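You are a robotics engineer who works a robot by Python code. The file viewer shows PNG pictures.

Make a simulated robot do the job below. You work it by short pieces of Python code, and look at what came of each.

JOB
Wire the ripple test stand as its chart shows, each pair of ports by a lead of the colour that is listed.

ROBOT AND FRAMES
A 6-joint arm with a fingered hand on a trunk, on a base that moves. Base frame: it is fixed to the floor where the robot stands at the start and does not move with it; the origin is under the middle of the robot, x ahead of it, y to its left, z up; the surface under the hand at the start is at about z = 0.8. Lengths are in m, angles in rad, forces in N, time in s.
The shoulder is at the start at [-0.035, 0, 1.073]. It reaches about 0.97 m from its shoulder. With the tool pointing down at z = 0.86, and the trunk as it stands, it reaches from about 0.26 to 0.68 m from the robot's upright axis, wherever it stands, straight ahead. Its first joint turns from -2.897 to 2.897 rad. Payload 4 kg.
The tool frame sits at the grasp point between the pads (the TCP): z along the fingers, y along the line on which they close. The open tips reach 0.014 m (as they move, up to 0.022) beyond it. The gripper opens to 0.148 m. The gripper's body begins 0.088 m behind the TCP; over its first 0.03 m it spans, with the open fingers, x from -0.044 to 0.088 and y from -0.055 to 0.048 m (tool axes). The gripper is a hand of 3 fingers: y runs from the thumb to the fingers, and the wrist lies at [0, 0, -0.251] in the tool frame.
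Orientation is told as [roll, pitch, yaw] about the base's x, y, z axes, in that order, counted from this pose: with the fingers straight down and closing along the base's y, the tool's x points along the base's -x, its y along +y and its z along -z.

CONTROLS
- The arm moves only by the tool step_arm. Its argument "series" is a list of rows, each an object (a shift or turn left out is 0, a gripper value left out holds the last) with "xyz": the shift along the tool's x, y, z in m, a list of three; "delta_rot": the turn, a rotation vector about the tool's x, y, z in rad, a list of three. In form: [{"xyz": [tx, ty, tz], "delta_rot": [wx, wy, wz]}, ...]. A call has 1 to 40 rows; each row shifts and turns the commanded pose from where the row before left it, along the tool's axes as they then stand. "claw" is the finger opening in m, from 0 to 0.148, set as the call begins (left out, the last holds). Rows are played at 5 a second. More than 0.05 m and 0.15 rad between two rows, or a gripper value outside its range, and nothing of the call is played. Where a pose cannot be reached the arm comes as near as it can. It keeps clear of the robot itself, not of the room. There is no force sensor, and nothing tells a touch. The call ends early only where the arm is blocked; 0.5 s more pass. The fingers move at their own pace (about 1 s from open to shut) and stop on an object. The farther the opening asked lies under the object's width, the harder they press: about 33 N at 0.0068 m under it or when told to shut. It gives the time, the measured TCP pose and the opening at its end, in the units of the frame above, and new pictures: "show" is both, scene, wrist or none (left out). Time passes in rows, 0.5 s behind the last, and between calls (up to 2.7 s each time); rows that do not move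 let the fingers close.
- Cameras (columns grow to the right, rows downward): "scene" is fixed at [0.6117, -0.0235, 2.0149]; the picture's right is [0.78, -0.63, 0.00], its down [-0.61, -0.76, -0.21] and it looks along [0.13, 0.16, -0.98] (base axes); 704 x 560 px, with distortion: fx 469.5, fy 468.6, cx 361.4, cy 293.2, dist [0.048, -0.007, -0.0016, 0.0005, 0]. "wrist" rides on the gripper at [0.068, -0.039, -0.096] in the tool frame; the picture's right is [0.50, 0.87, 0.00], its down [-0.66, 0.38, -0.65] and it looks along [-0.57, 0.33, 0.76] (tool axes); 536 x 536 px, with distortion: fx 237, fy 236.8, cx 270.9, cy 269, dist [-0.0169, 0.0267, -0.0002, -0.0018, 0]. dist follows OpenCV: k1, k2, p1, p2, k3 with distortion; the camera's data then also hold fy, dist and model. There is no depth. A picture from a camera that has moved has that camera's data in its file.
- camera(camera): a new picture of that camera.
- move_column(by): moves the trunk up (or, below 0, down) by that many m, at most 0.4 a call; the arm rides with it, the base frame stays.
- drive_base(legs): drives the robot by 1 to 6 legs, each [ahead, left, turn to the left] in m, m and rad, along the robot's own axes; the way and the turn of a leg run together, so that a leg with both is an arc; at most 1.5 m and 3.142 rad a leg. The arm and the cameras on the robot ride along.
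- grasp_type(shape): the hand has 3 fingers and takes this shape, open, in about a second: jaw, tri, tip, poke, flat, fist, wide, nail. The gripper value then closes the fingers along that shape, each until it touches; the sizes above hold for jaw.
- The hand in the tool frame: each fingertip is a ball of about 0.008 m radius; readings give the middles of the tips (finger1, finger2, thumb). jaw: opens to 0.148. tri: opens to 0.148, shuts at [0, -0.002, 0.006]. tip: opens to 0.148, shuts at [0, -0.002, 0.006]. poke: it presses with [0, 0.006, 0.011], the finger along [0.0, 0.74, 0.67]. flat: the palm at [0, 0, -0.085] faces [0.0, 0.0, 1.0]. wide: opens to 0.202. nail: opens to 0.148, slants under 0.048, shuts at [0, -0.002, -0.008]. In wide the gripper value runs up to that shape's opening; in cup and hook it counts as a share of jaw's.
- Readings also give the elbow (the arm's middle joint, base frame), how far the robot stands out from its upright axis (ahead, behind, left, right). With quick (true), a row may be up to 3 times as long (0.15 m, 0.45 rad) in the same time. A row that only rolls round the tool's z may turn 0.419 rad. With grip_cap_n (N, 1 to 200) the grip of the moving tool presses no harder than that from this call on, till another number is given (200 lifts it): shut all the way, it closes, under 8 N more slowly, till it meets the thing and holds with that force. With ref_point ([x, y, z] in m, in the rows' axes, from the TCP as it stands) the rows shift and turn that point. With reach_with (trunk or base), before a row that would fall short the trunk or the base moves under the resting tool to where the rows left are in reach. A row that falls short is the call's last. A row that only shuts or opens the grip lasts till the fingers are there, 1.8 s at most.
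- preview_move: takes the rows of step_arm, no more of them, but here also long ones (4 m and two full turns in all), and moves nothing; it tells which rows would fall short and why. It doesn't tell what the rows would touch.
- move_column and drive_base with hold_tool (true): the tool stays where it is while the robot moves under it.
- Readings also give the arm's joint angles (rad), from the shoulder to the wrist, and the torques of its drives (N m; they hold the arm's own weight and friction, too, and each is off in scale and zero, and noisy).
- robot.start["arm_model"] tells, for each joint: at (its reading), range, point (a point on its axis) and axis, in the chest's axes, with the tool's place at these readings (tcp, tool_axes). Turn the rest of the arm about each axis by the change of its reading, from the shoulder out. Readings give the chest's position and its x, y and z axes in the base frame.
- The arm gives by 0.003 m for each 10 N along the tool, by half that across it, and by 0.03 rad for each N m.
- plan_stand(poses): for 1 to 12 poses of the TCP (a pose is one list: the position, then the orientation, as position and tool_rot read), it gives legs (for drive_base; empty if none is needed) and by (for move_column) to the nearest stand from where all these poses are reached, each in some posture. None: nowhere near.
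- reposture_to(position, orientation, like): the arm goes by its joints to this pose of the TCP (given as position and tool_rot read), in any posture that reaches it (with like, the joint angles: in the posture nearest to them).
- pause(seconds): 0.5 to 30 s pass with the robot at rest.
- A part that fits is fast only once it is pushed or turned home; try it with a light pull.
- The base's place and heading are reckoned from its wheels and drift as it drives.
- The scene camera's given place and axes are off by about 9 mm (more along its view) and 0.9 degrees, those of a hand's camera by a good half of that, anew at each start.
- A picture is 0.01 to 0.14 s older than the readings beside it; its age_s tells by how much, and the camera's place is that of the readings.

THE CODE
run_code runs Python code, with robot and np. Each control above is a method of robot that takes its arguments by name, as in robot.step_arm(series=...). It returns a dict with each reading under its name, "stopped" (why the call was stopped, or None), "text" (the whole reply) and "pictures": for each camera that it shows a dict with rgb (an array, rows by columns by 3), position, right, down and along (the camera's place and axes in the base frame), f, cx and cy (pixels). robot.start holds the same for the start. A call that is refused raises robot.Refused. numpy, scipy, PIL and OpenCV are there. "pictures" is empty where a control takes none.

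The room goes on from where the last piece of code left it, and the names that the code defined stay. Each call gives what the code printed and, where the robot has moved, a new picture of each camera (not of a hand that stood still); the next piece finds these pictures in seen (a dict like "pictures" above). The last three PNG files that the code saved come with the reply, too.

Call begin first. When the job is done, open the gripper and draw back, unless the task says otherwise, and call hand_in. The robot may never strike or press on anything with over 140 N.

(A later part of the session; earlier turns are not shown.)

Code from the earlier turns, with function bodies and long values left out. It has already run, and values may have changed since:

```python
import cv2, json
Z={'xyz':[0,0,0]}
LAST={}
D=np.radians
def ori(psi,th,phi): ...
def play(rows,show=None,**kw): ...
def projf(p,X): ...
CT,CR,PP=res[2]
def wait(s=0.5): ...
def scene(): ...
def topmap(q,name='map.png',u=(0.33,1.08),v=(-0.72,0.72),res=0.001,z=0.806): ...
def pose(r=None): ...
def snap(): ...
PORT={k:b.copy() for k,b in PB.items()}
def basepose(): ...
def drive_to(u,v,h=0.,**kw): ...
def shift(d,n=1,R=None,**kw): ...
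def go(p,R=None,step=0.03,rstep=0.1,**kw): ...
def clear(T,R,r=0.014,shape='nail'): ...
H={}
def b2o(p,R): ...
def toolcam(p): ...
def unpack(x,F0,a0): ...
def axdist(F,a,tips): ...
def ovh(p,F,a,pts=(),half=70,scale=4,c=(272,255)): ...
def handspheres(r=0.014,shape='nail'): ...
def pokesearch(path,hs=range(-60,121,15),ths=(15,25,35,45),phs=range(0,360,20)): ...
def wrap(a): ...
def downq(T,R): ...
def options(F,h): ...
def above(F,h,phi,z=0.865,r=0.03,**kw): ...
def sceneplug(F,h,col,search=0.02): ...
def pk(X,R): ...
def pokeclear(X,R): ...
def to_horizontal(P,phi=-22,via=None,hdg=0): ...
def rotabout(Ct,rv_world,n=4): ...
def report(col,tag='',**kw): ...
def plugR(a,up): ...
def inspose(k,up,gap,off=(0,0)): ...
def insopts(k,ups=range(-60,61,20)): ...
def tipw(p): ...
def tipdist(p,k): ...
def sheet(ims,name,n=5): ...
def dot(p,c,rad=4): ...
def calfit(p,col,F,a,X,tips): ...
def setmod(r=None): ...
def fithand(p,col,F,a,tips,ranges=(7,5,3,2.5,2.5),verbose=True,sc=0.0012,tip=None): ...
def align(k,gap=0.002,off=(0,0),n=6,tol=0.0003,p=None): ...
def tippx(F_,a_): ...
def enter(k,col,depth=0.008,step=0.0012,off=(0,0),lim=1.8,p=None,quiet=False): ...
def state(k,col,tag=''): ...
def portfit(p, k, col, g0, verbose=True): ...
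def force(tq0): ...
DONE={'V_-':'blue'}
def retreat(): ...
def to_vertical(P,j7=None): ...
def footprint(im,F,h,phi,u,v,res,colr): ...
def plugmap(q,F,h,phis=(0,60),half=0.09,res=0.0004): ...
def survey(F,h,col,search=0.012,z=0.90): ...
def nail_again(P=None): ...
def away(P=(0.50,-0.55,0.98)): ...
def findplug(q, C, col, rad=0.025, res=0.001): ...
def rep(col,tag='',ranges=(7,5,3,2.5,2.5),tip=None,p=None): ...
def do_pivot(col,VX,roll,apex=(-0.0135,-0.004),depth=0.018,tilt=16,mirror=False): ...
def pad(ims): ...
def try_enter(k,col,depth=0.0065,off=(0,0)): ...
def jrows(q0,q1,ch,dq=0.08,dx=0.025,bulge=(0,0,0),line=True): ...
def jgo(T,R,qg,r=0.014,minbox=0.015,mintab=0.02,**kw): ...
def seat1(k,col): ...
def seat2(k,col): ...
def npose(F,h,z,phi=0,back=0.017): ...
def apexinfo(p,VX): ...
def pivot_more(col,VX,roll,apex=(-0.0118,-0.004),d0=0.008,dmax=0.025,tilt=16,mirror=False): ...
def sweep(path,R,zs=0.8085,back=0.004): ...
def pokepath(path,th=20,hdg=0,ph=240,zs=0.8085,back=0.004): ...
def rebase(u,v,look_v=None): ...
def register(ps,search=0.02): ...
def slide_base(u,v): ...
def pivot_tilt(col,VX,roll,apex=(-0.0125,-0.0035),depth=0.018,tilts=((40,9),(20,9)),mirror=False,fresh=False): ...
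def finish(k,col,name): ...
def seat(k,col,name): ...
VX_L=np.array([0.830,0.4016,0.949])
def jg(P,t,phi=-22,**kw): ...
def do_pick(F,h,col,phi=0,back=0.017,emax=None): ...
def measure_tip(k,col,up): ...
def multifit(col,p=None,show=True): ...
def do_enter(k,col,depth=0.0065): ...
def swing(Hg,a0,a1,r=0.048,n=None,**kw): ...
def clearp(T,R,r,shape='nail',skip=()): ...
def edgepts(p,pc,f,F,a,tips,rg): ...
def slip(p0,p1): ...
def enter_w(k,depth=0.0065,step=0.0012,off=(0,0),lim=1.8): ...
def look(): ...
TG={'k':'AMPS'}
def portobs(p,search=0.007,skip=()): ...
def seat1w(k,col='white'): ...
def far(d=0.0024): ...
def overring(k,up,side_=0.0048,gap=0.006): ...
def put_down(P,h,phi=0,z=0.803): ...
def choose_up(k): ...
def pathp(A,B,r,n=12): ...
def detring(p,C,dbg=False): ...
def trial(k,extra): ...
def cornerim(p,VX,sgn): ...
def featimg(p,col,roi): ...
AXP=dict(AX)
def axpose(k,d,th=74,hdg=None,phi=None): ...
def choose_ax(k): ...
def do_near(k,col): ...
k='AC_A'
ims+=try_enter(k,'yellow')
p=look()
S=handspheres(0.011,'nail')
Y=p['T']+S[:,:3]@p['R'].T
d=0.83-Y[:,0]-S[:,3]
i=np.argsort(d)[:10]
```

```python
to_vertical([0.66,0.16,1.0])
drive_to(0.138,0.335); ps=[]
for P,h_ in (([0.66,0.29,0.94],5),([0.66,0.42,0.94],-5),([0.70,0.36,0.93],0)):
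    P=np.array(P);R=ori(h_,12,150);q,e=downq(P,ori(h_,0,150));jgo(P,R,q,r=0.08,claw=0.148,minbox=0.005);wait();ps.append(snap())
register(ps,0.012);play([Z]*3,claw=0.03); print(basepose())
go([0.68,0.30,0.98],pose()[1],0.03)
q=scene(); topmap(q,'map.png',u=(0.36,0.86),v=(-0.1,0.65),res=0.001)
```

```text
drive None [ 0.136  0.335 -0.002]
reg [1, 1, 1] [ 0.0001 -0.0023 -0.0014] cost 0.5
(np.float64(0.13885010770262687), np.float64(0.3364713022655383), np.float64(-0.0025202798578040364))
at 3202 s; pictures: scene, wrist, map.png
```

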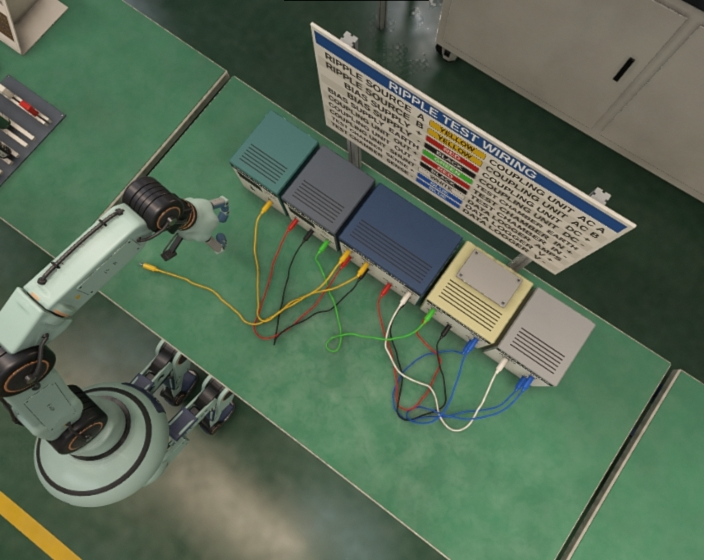

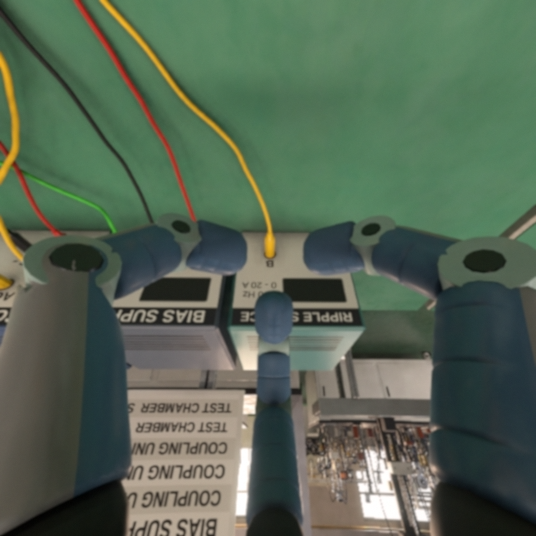

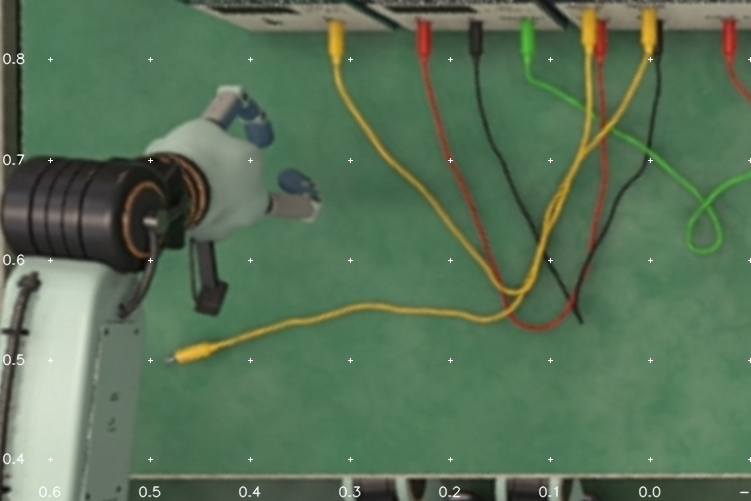

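```python
FA,hA=findplug(q,(0.506,0.458),'yellow',0.015); options(FA,hA)
o=do_pick(FA,hA,'yellow',0,emax=0.3); shift([0,0,0.03],3); p=rep('yellow','held'); o.append(ovh(p,H['Ft'],H['at'],half=55,scale=3,c=(277,255))); sheet(o,'pk.png',4)
```

```text
found [0.5043 0.4683 0.805 ] 106 0.11
0 clear 0.267 10 J7 0.1 J4 1.91 err 0.0
60 clear 0.2691 10 J7 -0.95 J4 1.94 err 0.0
180 clear 0.2425 42 J7 -3.04 J4 1.94 err 0.0
240 clear 0.2267 42 J7 2.19 J4 1.91 err 0.0
plug [0.5045 0.4721 0.805 ] 105.7 res 0.062 moved [0.0002 0.0038] ports 1 clear 0.2676
down [-0.0003 -0.0001  0.0011] [ 0.0171 -0.0037 -0.0054]
held 0.0163 [[0.0118, 0.0067, -0.009], [-0.0111, 0.0085, -0.009], [0.0002, -0.0161, -0.009]]
held F [19.1 -5.1 -7.5] beta 89 az -1 cross [15.8 -5. ] ahead 3.3 mad 0.35 1.0 open 0.0163 ports 1
at 3212 s; pictures: scene, wrist, pk.png
```

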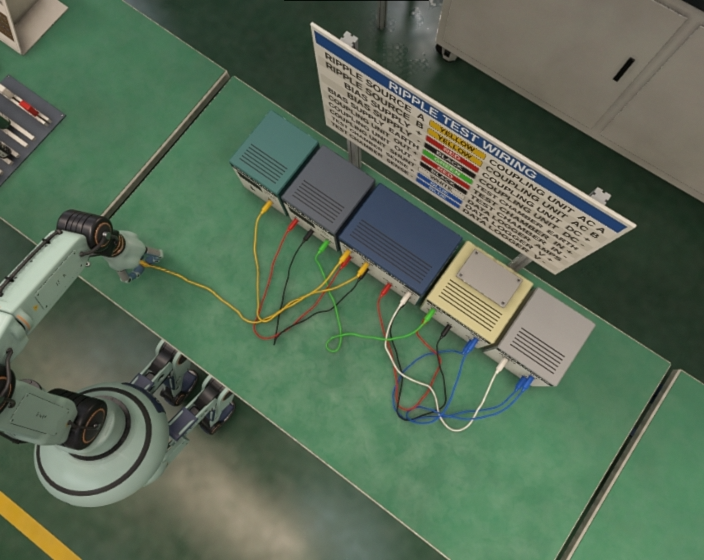

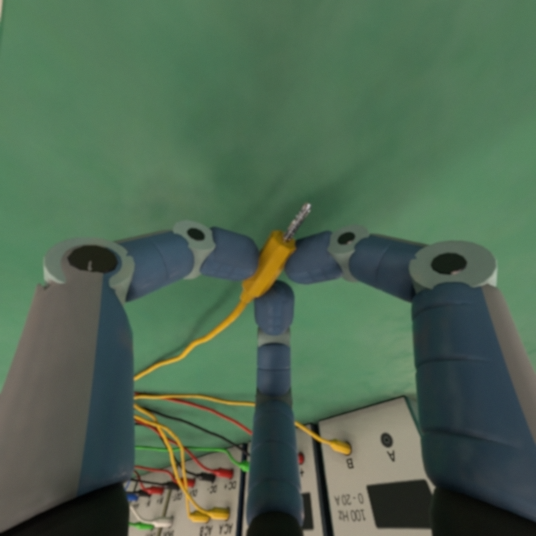

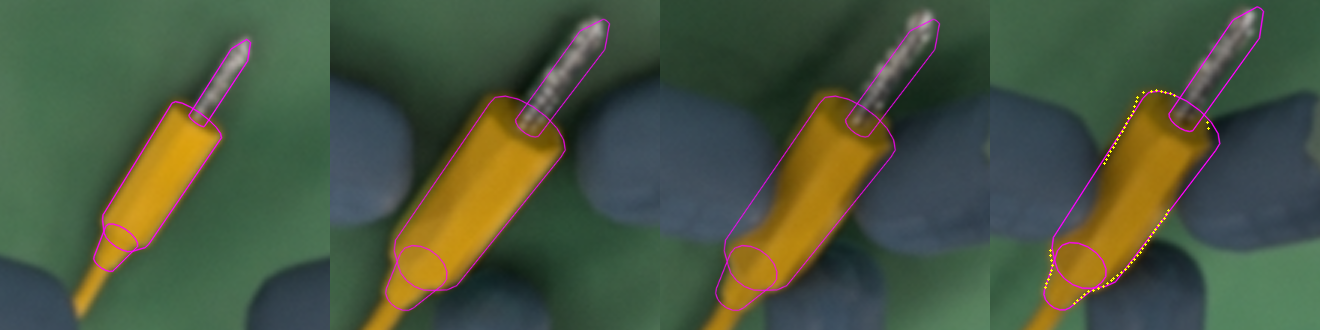

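```python
go([0.58,0.41,0.92],ori(95,0,0),0.015)
to_horizontal([0.72,0.40,0.99],phi=68,via=[0.63,0.38,0.96])
p=rep('yellow','hor'); print(LAST['joint angles'],p.get('e'),p.get('obs')); sheet([ovh(p,H['Ft'],H['at'],half=66,scale=3,c=(275,258))],'pk.png',4)
```

```text
hor F [18.  -3.5 -2.5] beta 81 az 1 cross [-1.7 -3.8] ahead 20.0 mad 0.32 0.82 open 0.0168 ports 1
[-0.206, -0.099, 0.0, 2.278, 0.257, -0.873, 0.166] [-0.0005 -0.0003 -0.0005 -0.0001  0.0003 -0.0001] {'RS_A': array([104.0108, 202.5926])}
at 3222 s; pictures: scene, wrist, pk.png
```

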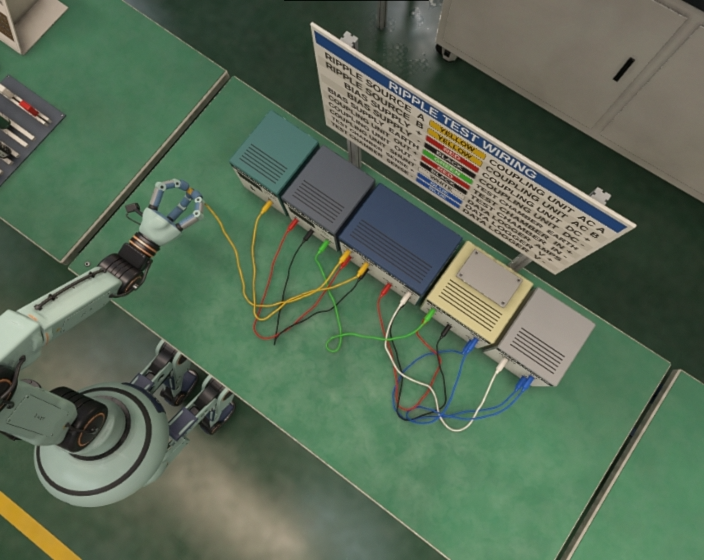

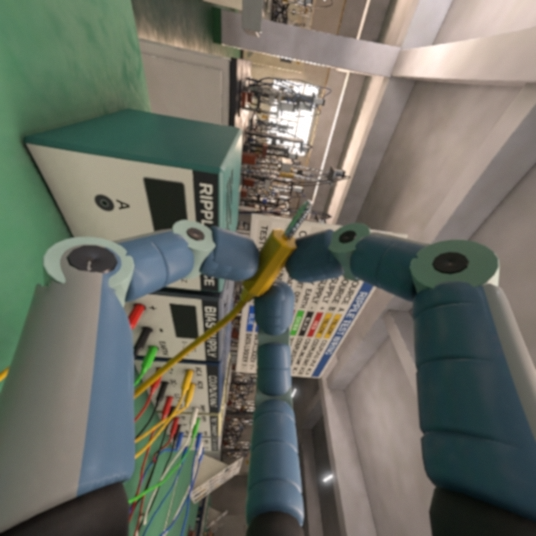

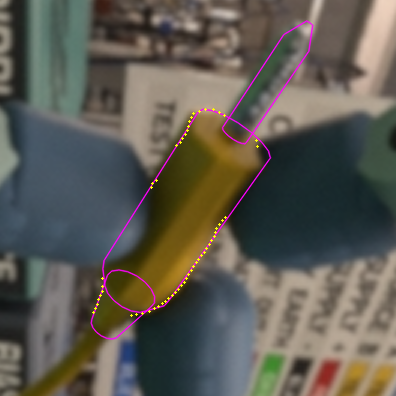

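```python
ims=do_pivot('yellow',VX_L,68,apex=(-0.0125,-0.004)); sheet(ims,'piv.png',4); k='RS_A'; print(clear(*inspose(k,20,0.0),0.013)[0])
choose_up(k); print(H['ups']); choose_ax(k)
```

```text
apex [-11.7  -4.  -18.2]
piv1 F [15.6 -5.   1. ] beta 43 az -10 cross [ 6.7 -3.4] ahead 13.0 mad 0.23 0.97 open 0.0159 ports 0
piv2 F [14.5 -6.9  1. ] beta 38 az -18 cross [ 7.5 -4.6] ahead 12.0 mad 0.19 0.88 open 0.0141 ports 0
free F [15.8 -8.1 -0.3] beta 47 az -21 cross [ 7.6 -5. ] ahead 12.0 mad 0.14 0.76 open 0.0134 ports 0
0.0136
up 10 [ 1.66 -0.75 -0.14] tab 0.0193 plugs 0.0255 | ax (0.0098, 'RS_B', 9)
[(-10, 23), (-5, 27), (0, 31), (5, 28), (10, 26), (15, 23), (20, 21), (25, 20), (30, 19), (35, 18), (40, 17), (45, 17), (50, 17), (55, 17), (60, 18), (65, 18)]
ax (0, 26, 0.0131, 0.0105) default (0.0095, 0.0133)
at 3234 s; pictures: scene, wrist, piv.png
```

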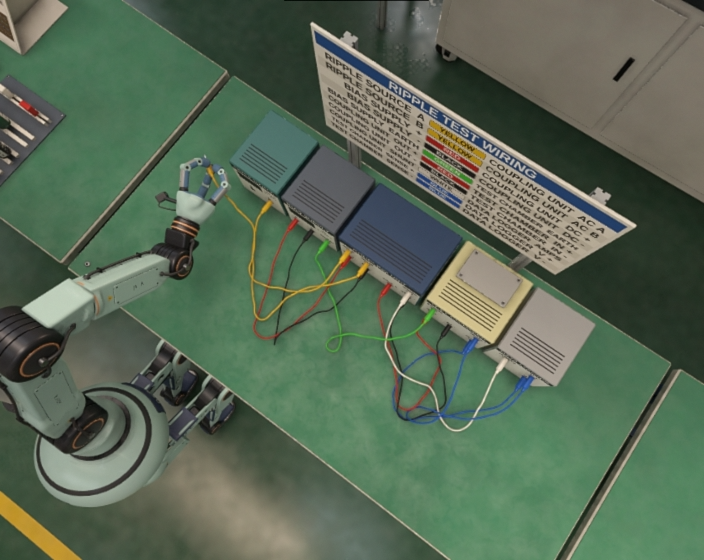

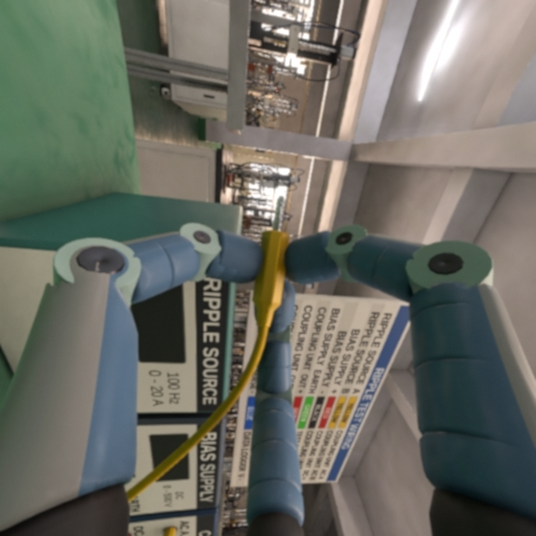

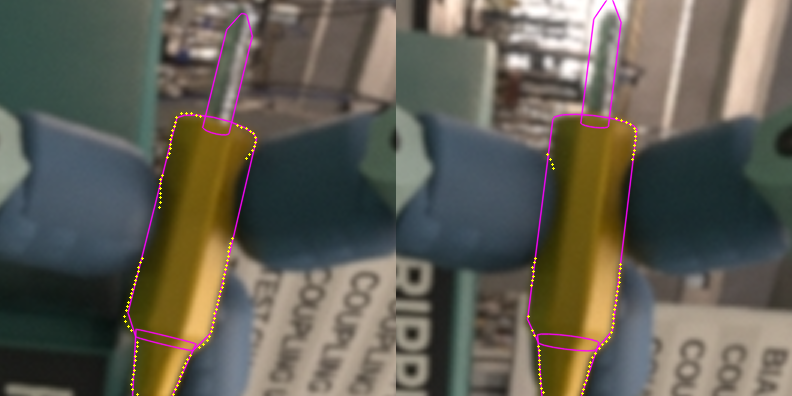

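```python
go([0.74,0.39,0.98],pose()[1],0.02); jg((0.73,0.39,0.93),80,38); p=rep('yellow','chk')
TG['k']=k; ims=do_near(k,'yellow'); ims+=try_enter(k,'yellow'); sheet(ims,'ina.png',6); print(H['depth'])
```

```text
chk F [16.6 -7.2 -0.3] beta 47 az -18 cross [ 8.2 -4.5] ahead 12.1 mad 0.2 0.99 open 0.0124 ports 0
up 10 [ 1.71 -0.71 -0.2 ] tab 0.0193 plugs 0.0255 | ax (0.0132, 'RS_B', 9)
near F [14.2 -6.6  2.3] beta 37 az -18 cross [ 6.5 -4. ] ahead 13.5 mad 0.17 0.98 open 0.0109 ports 1
glint-model [-0.8  1.6] strength 28.1 True
tip F [13.6 -5.5  2.9] beta 34 az -16 cross [ 6.3 -3.3] ahead 13.7 mad 0.18 0.96 open 0.0095 ports 1
[(-1, 1.0), (0, 0.7), (1, 0.4), (2, 0.6), (3, 0.9), (4, 1.2), (5, 1.5), (6, 1.9)]
aligned 4 [-1.9 -0.4  0.1] ang [-2.8 -2.3] ports ['RS_A']
resisted at [6.4 0.6 0.5] steps 7
0.006447542927418004
at 3251 s; pictures: scene, wrist, ina.png
```

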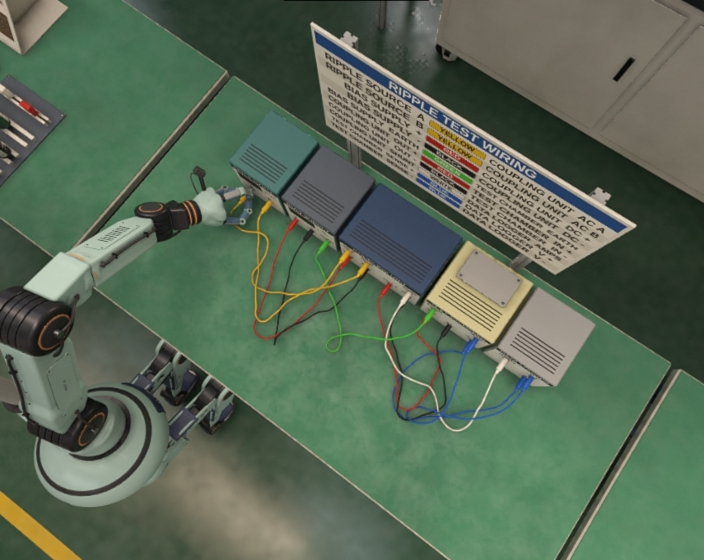

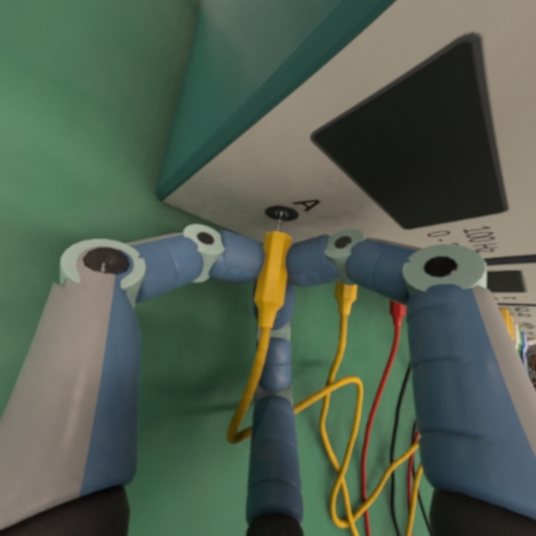

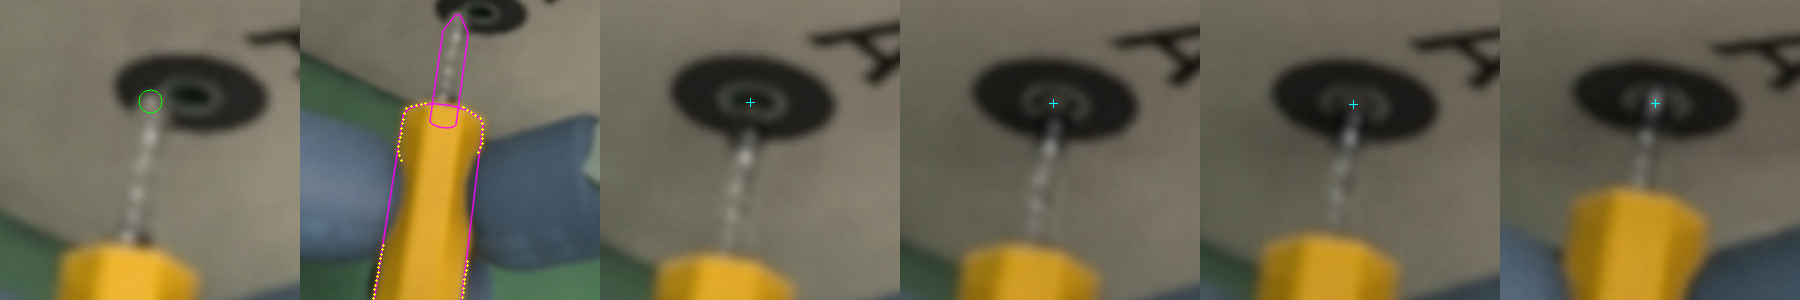

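```python
TG['k']=None; seat(k,'yellow','in'); AXP.update(hdg=0,phi=30); print(len(DONE))
```

```text
gap,clr [(11.8, 9.5), (11.0, 7.9), (9.6, 6.2), (5.7, 2.4)]
RS_A gap 6.9 lean [-2.5  0.3] n 127 / 127 mad 0.15 ports 1
push (moved,F) [(1.4, 3), (1.7, 6), (1.8, 11), (3.5, 12), (6.9, 9), (8.7, 13), (9.2, 15), (9.3, 18)] g0 6.9 clr 0.0054
pull 6.8 [-5.   0.6  0.6]
20
at 3273 s; pictures: scene, wrist, inb.png
```

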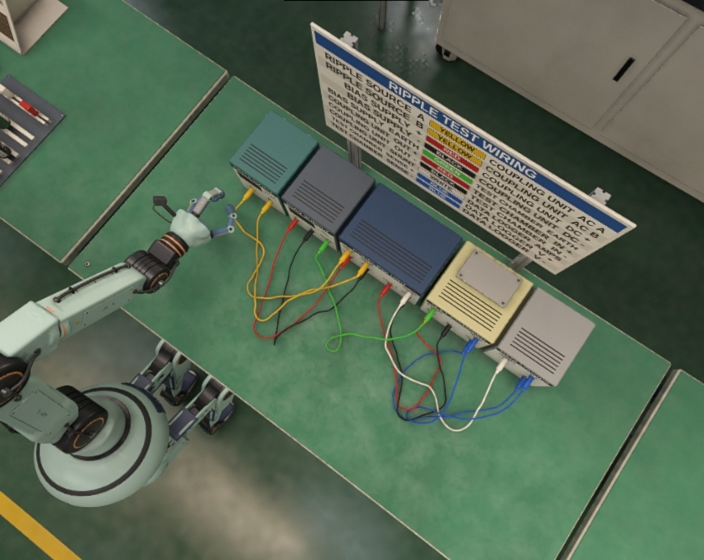

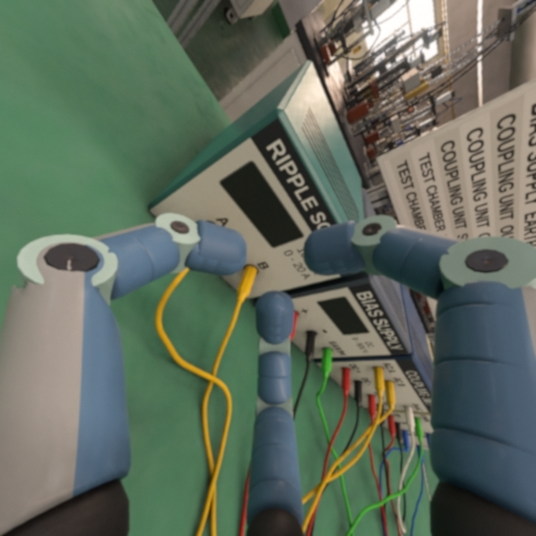

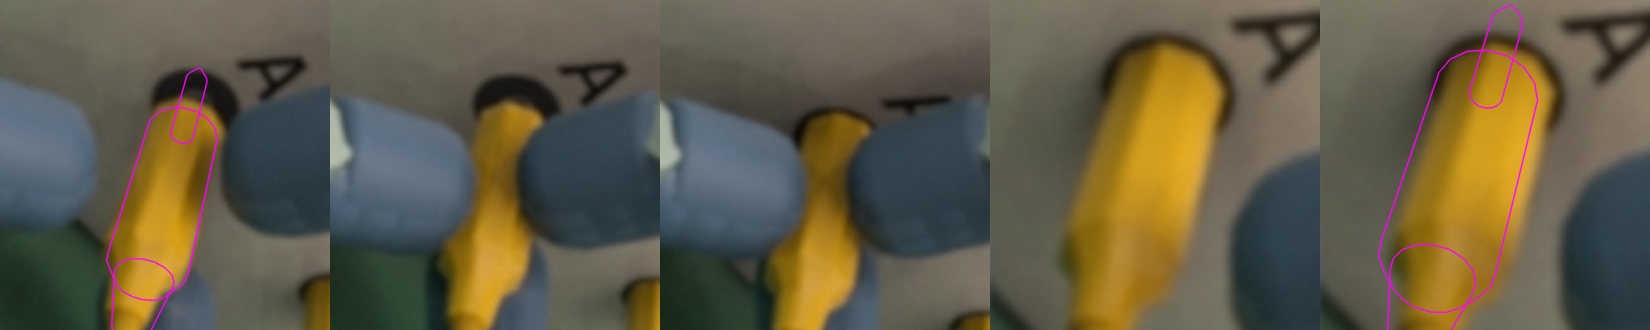

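```python
a_=np.array([np.sin(D(44))*np.cos(D(-19)),np.sin(D(44))*np.sin(D(-19)),np.cos(D(44))]); RI=plugR(a_,20)
T=np.array([0.79,0.33,0.965]); print(clear(T,RI,0.023), [clearp(np.array([0.79,v,0.965]),RI,0.023) for v in (0.3,0.0,-0.1,-0.4)], T+RI@CT)
S=handspheres(0.023,'nail'); Y=T+S[:,:3]@RI.T; print((Y[:,2]-S[:,3]).min())
VIEWS=[]
def insp(v):
    T=np.array([0.79,v,0.965]); q0=np.array(LAST['joint angles'])
    jgo(T,RI,[q0[0],0.3,0,1.8,1.5,-0.6,-0.3],r=0.023,minbox=0.012); wait(); VIEWS.append(snap())
insp(0.31); insp(0.20); insp(0.12)
sheet([x['rgb'] for x in VIEWS],'v.png',3)
```

```text
(np.float64(0.0292), 14, np.float64(0.1372), 14) [(0.0864, 'RS_A', 14), (0.0355, 'AC_A', 14), (0.0479, 'AC_B', 16), (0.0419, 'SEN+', 15)] [0.7765 0.4237 1.0288]
0.9361735542920283
at 3281 s; pictures: scene, wrist, v.png
```

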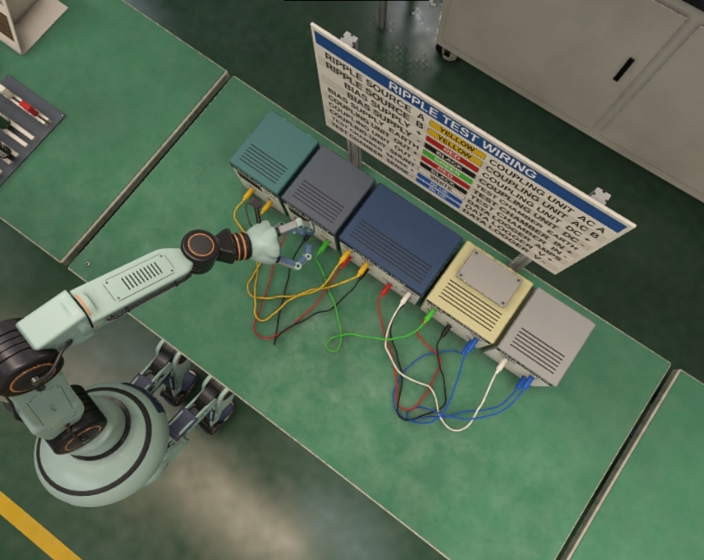

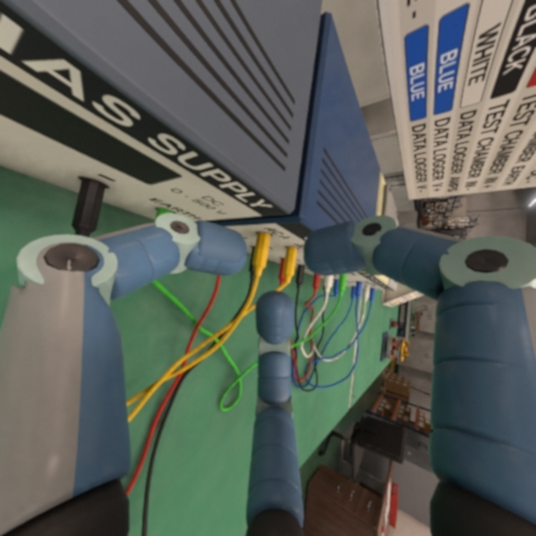

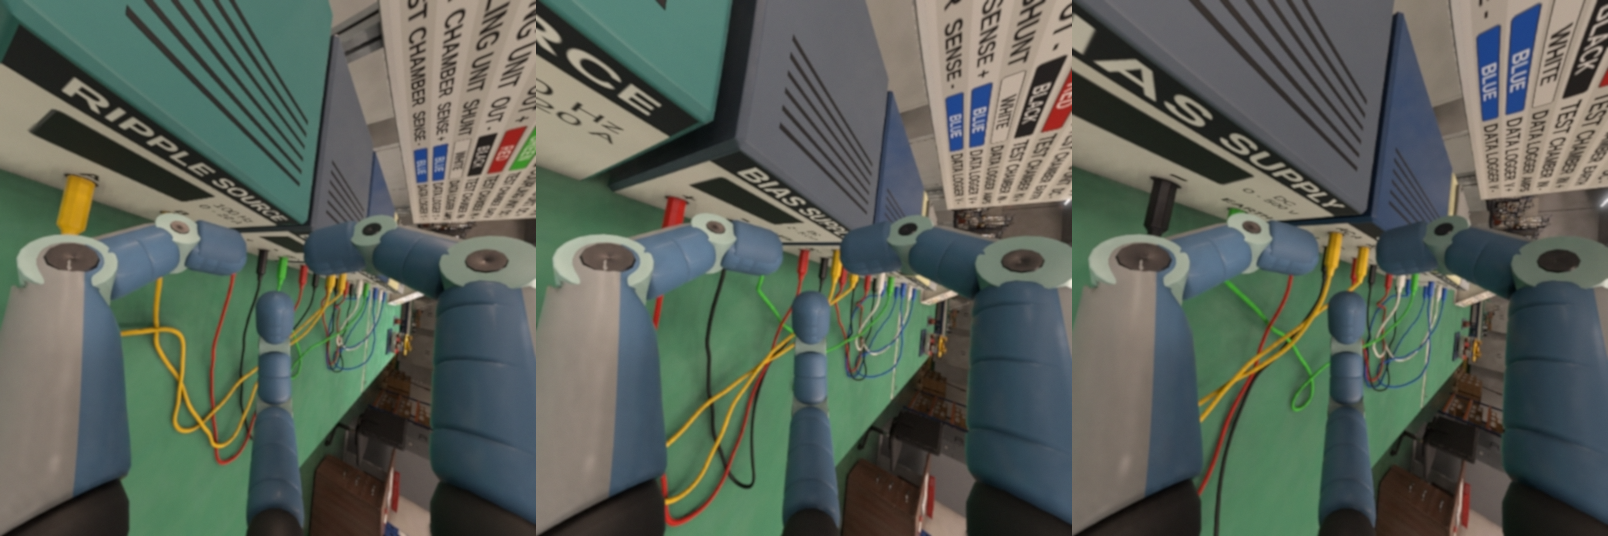

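```python
CROP={}
def inspk(ks):
    insp(PORT[ks[0]][1]-0.052); p=VIEWS[-1]
    for k in ks:
        c=projf(p,PORT[k])[0]; x0,y0=int(c[0]-40),int(c[1]-25)
        im=cv2.copyMakeBorder(p['rgb'],60,60,60,60,cv2.BORDER_CONSTANT)[y0+60:y0+140,x0+60:x0+140]
        im=cv2.resize(im,None,fx=4,fy=4,interpolation=cv2.INTER_CUBIC); cv2.putText(im,k+' '+DONE[k],(4,20),0,0.7,(255,0,255),2); CROP[k]=im
for ks in (['BS_-'],['BS_+'],['RS_B'],['RS_A']): inspk(ks)
go([0.74,0.30,1.0],pose()[1],0.02); drive_to(0.136,0.10); 
for ks in (['BS_E'],['DC_+','AC_A'],['DC_-','AC_B'],['OUT+']): inspk(ks)
sheet(list(CROP.values()),'v.png',5)
```

```text
drive None [ 0.133  0.101 -0.01 ]
at 3298 s; pictures: scene, wrist, v.png
```

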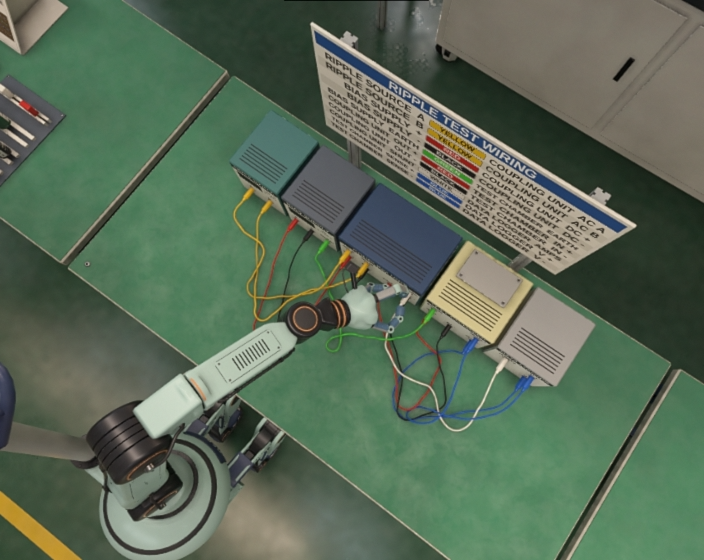

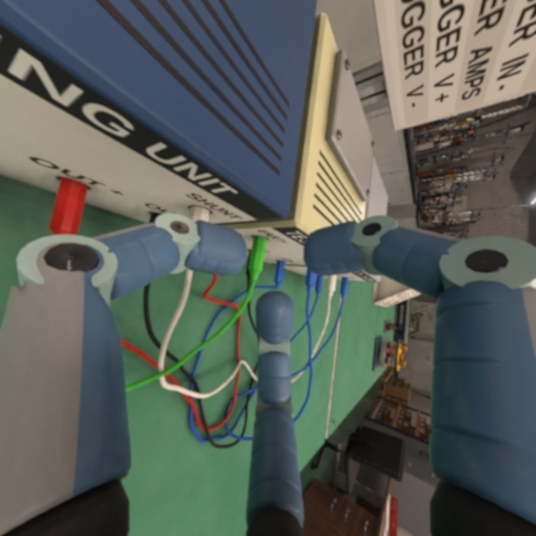

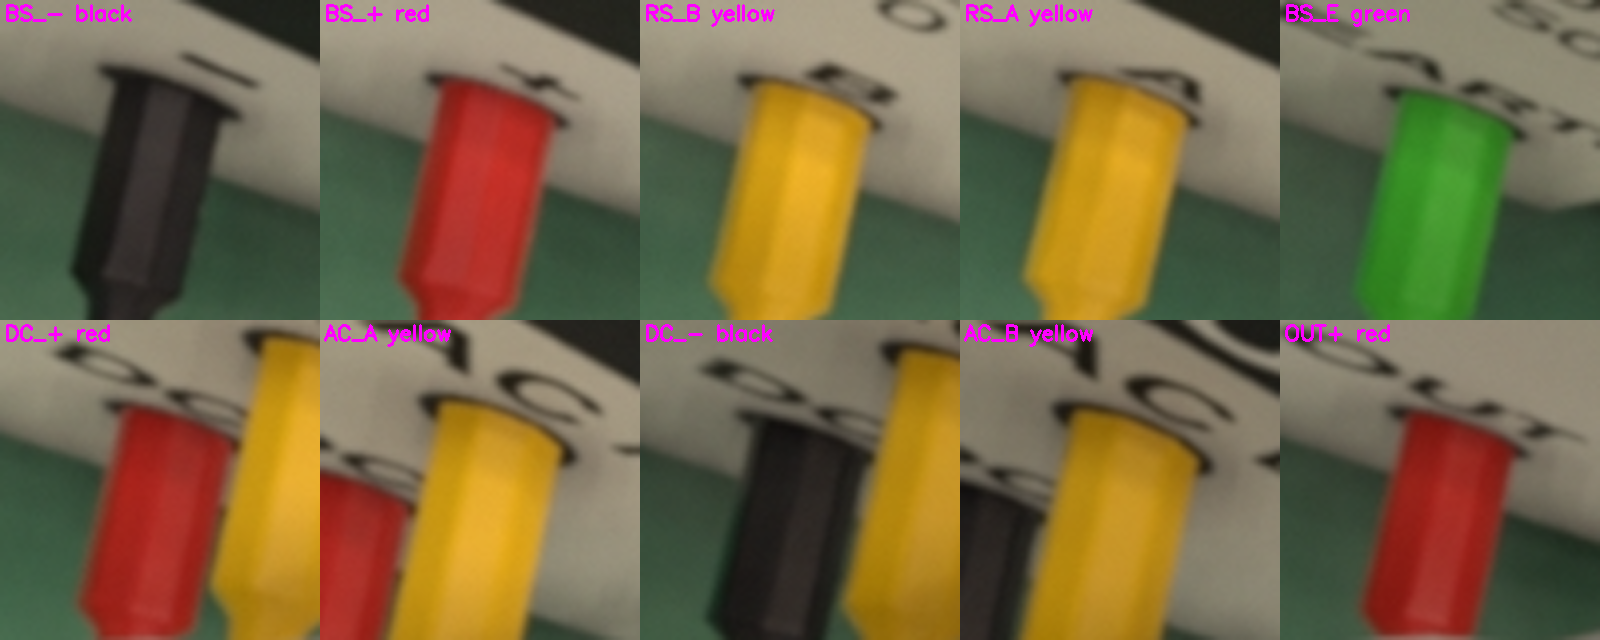

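```python
CROP={}
go([0.74,0.0,1.0],pose()[1],0.02); drive_to(0.134,-0.15)
for ks in (['OUT-','SHUNT'],['IN_+','TC_E'],['IN_-'],['SEN-','SEN+']): inspk(ks)
go([0.74,-0.28,1.0],pose()[1],0.02); drive_to(0.134,-0.32)
for ks in (['AMPS'],['V_-','V_+']): inspk(ks)
sheet(list(CROP.values()),'v.png',5)
```

```text
drive None [ 0.137 -0.153 -0.006]
drive None [ 0.132 -0.32  -0.007]
at 3316 s; pictures: scene, wrist, v.png
```

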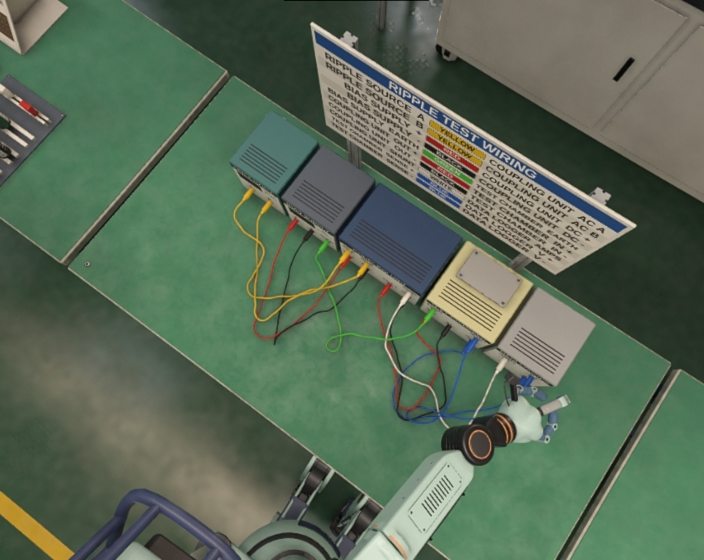

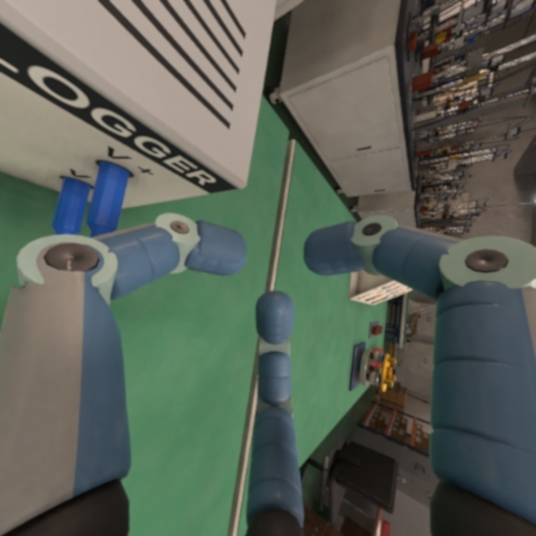

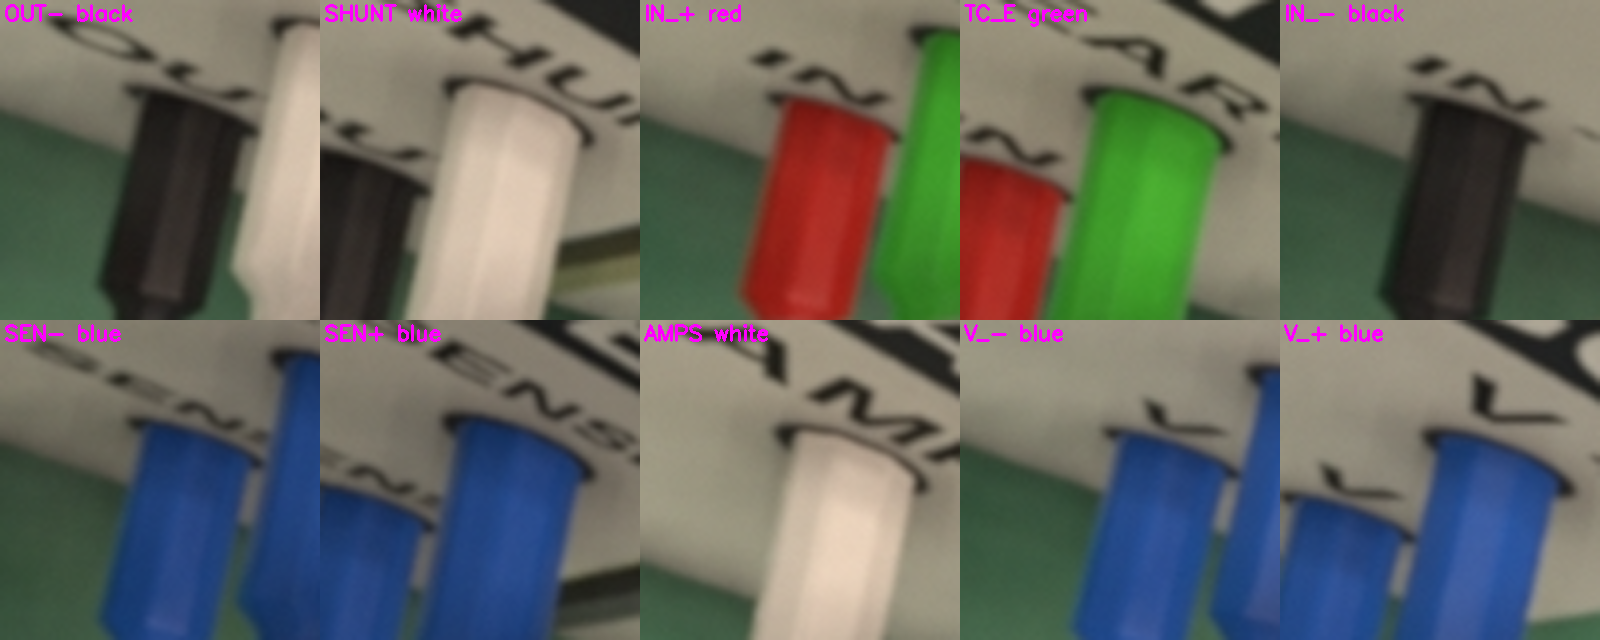

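```python
go([0.72,-0.47,1.02],pose()[1],0.02)
to_vertical([0.56,-0.45,1.02]); play([Z]*5,claw=0.148); robot.pause(seconds=3)
q=scene(); s0=robot.start['pictures']['scene']['rgb']
from PIL import Image
Image.fromarray(np.hstack([s0,q['rgb']])).save('cmp.png')
acc=np.mean([scene()['rgb'].astype(np.float32) for _ in range(3)],0)
src=np.float32([[311,22],[635,226],[556,275],[326,132]]);dst=np.float32([[0,0],[1400,0],[1400,700],[0,700]])
Image.fromarray(np.clip(cv2.warpPerspective(acc,cv2.getPerspectiveTransform(src,dst),(1400,700),flags=cv2.INTER_CUBIC),0,255).astype(np.uint8)).save('chart.png')
topmap(q,'map.png',u=(0.5,0.87),v=(-0.55,0.45),res=0.0007); print(pose()[0],LAST['opening'])
```

```text
[ 0.561  -0.4509  1.0211] 0.1476
at 3328 s; pictures: scene, wrist, cmp.png, chart.png, map.png
```

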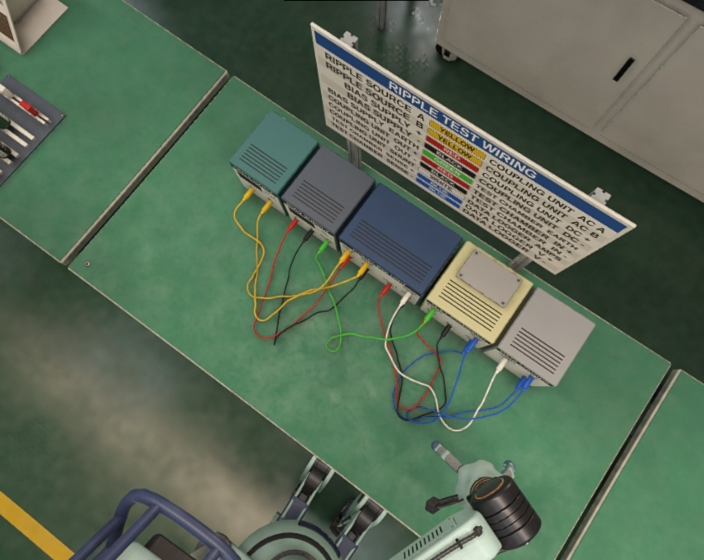

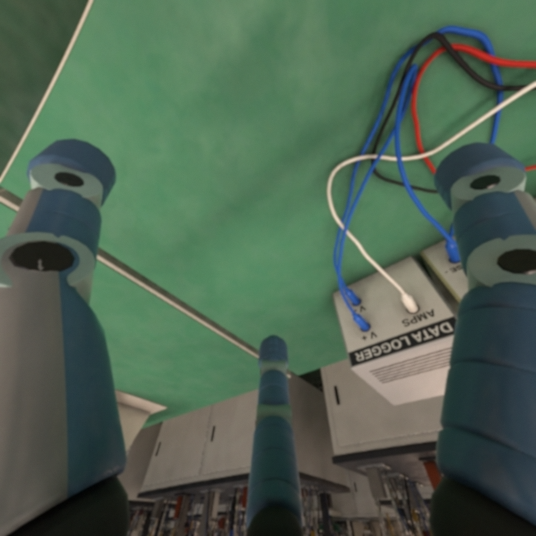

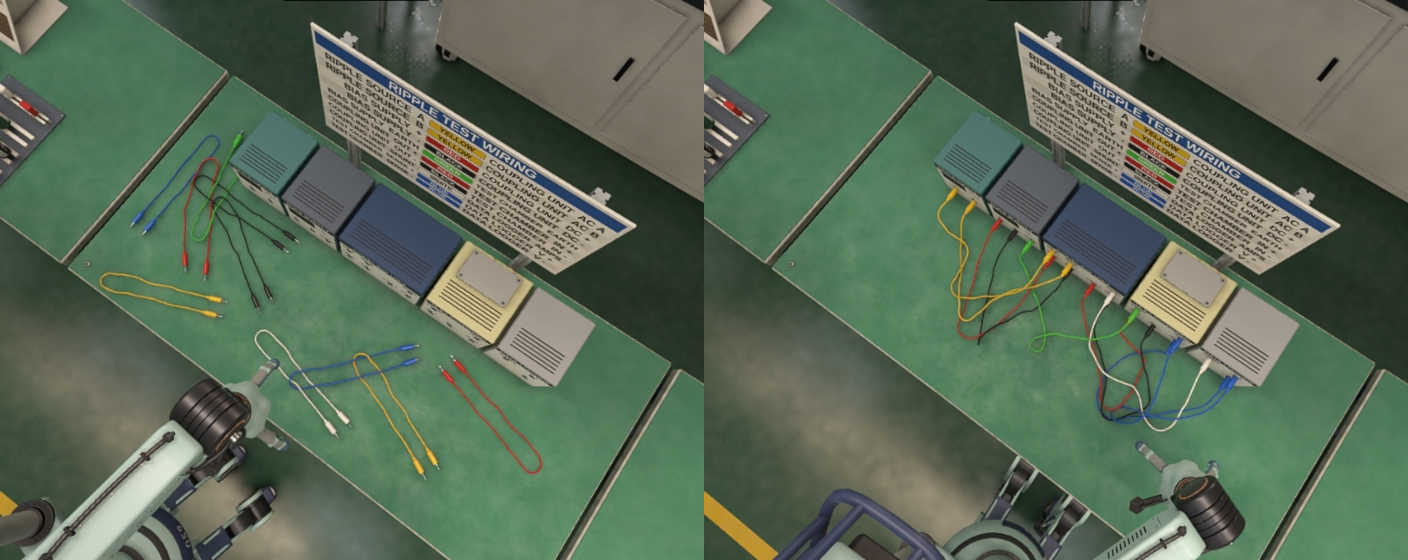

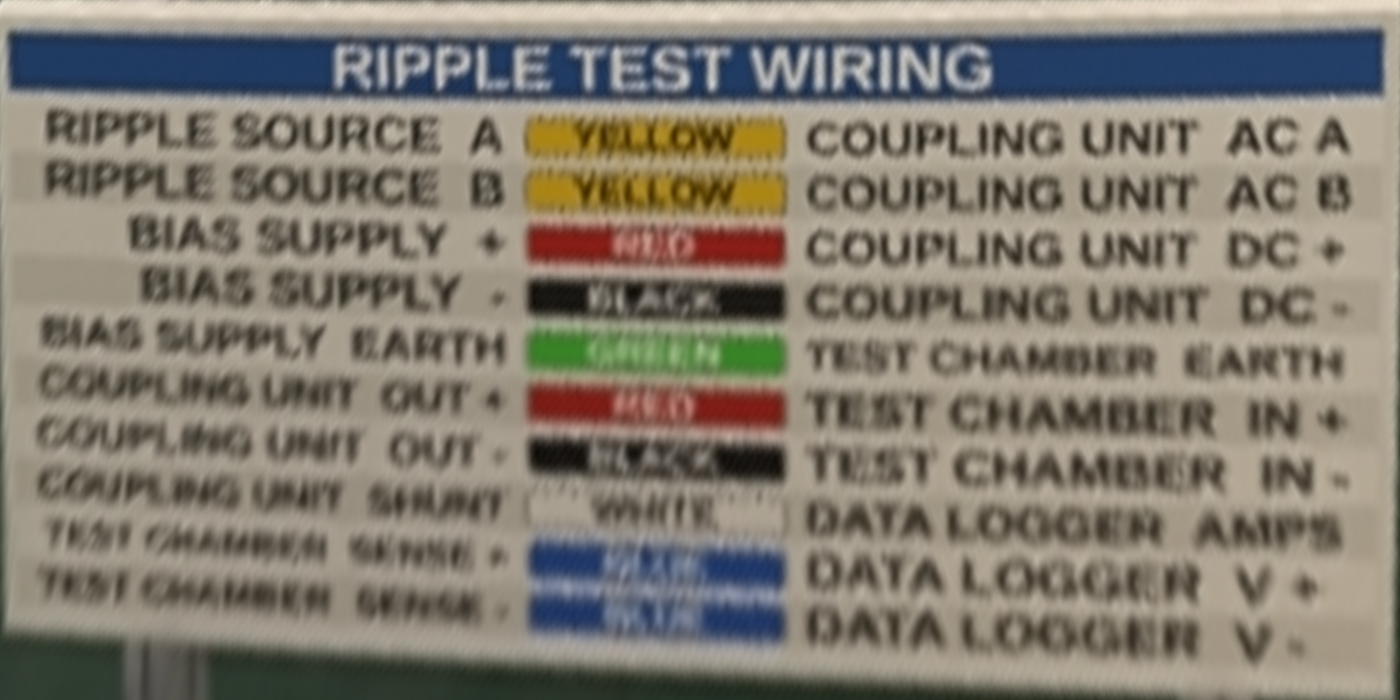

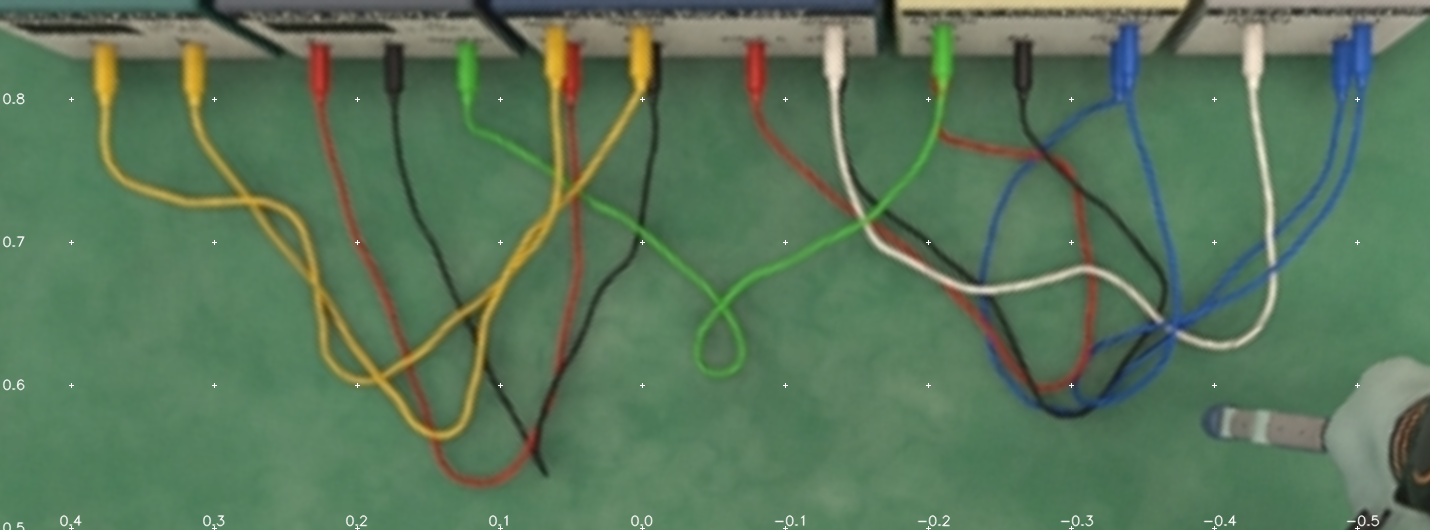

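Request:
hand_in()

```text
Handed in.
```

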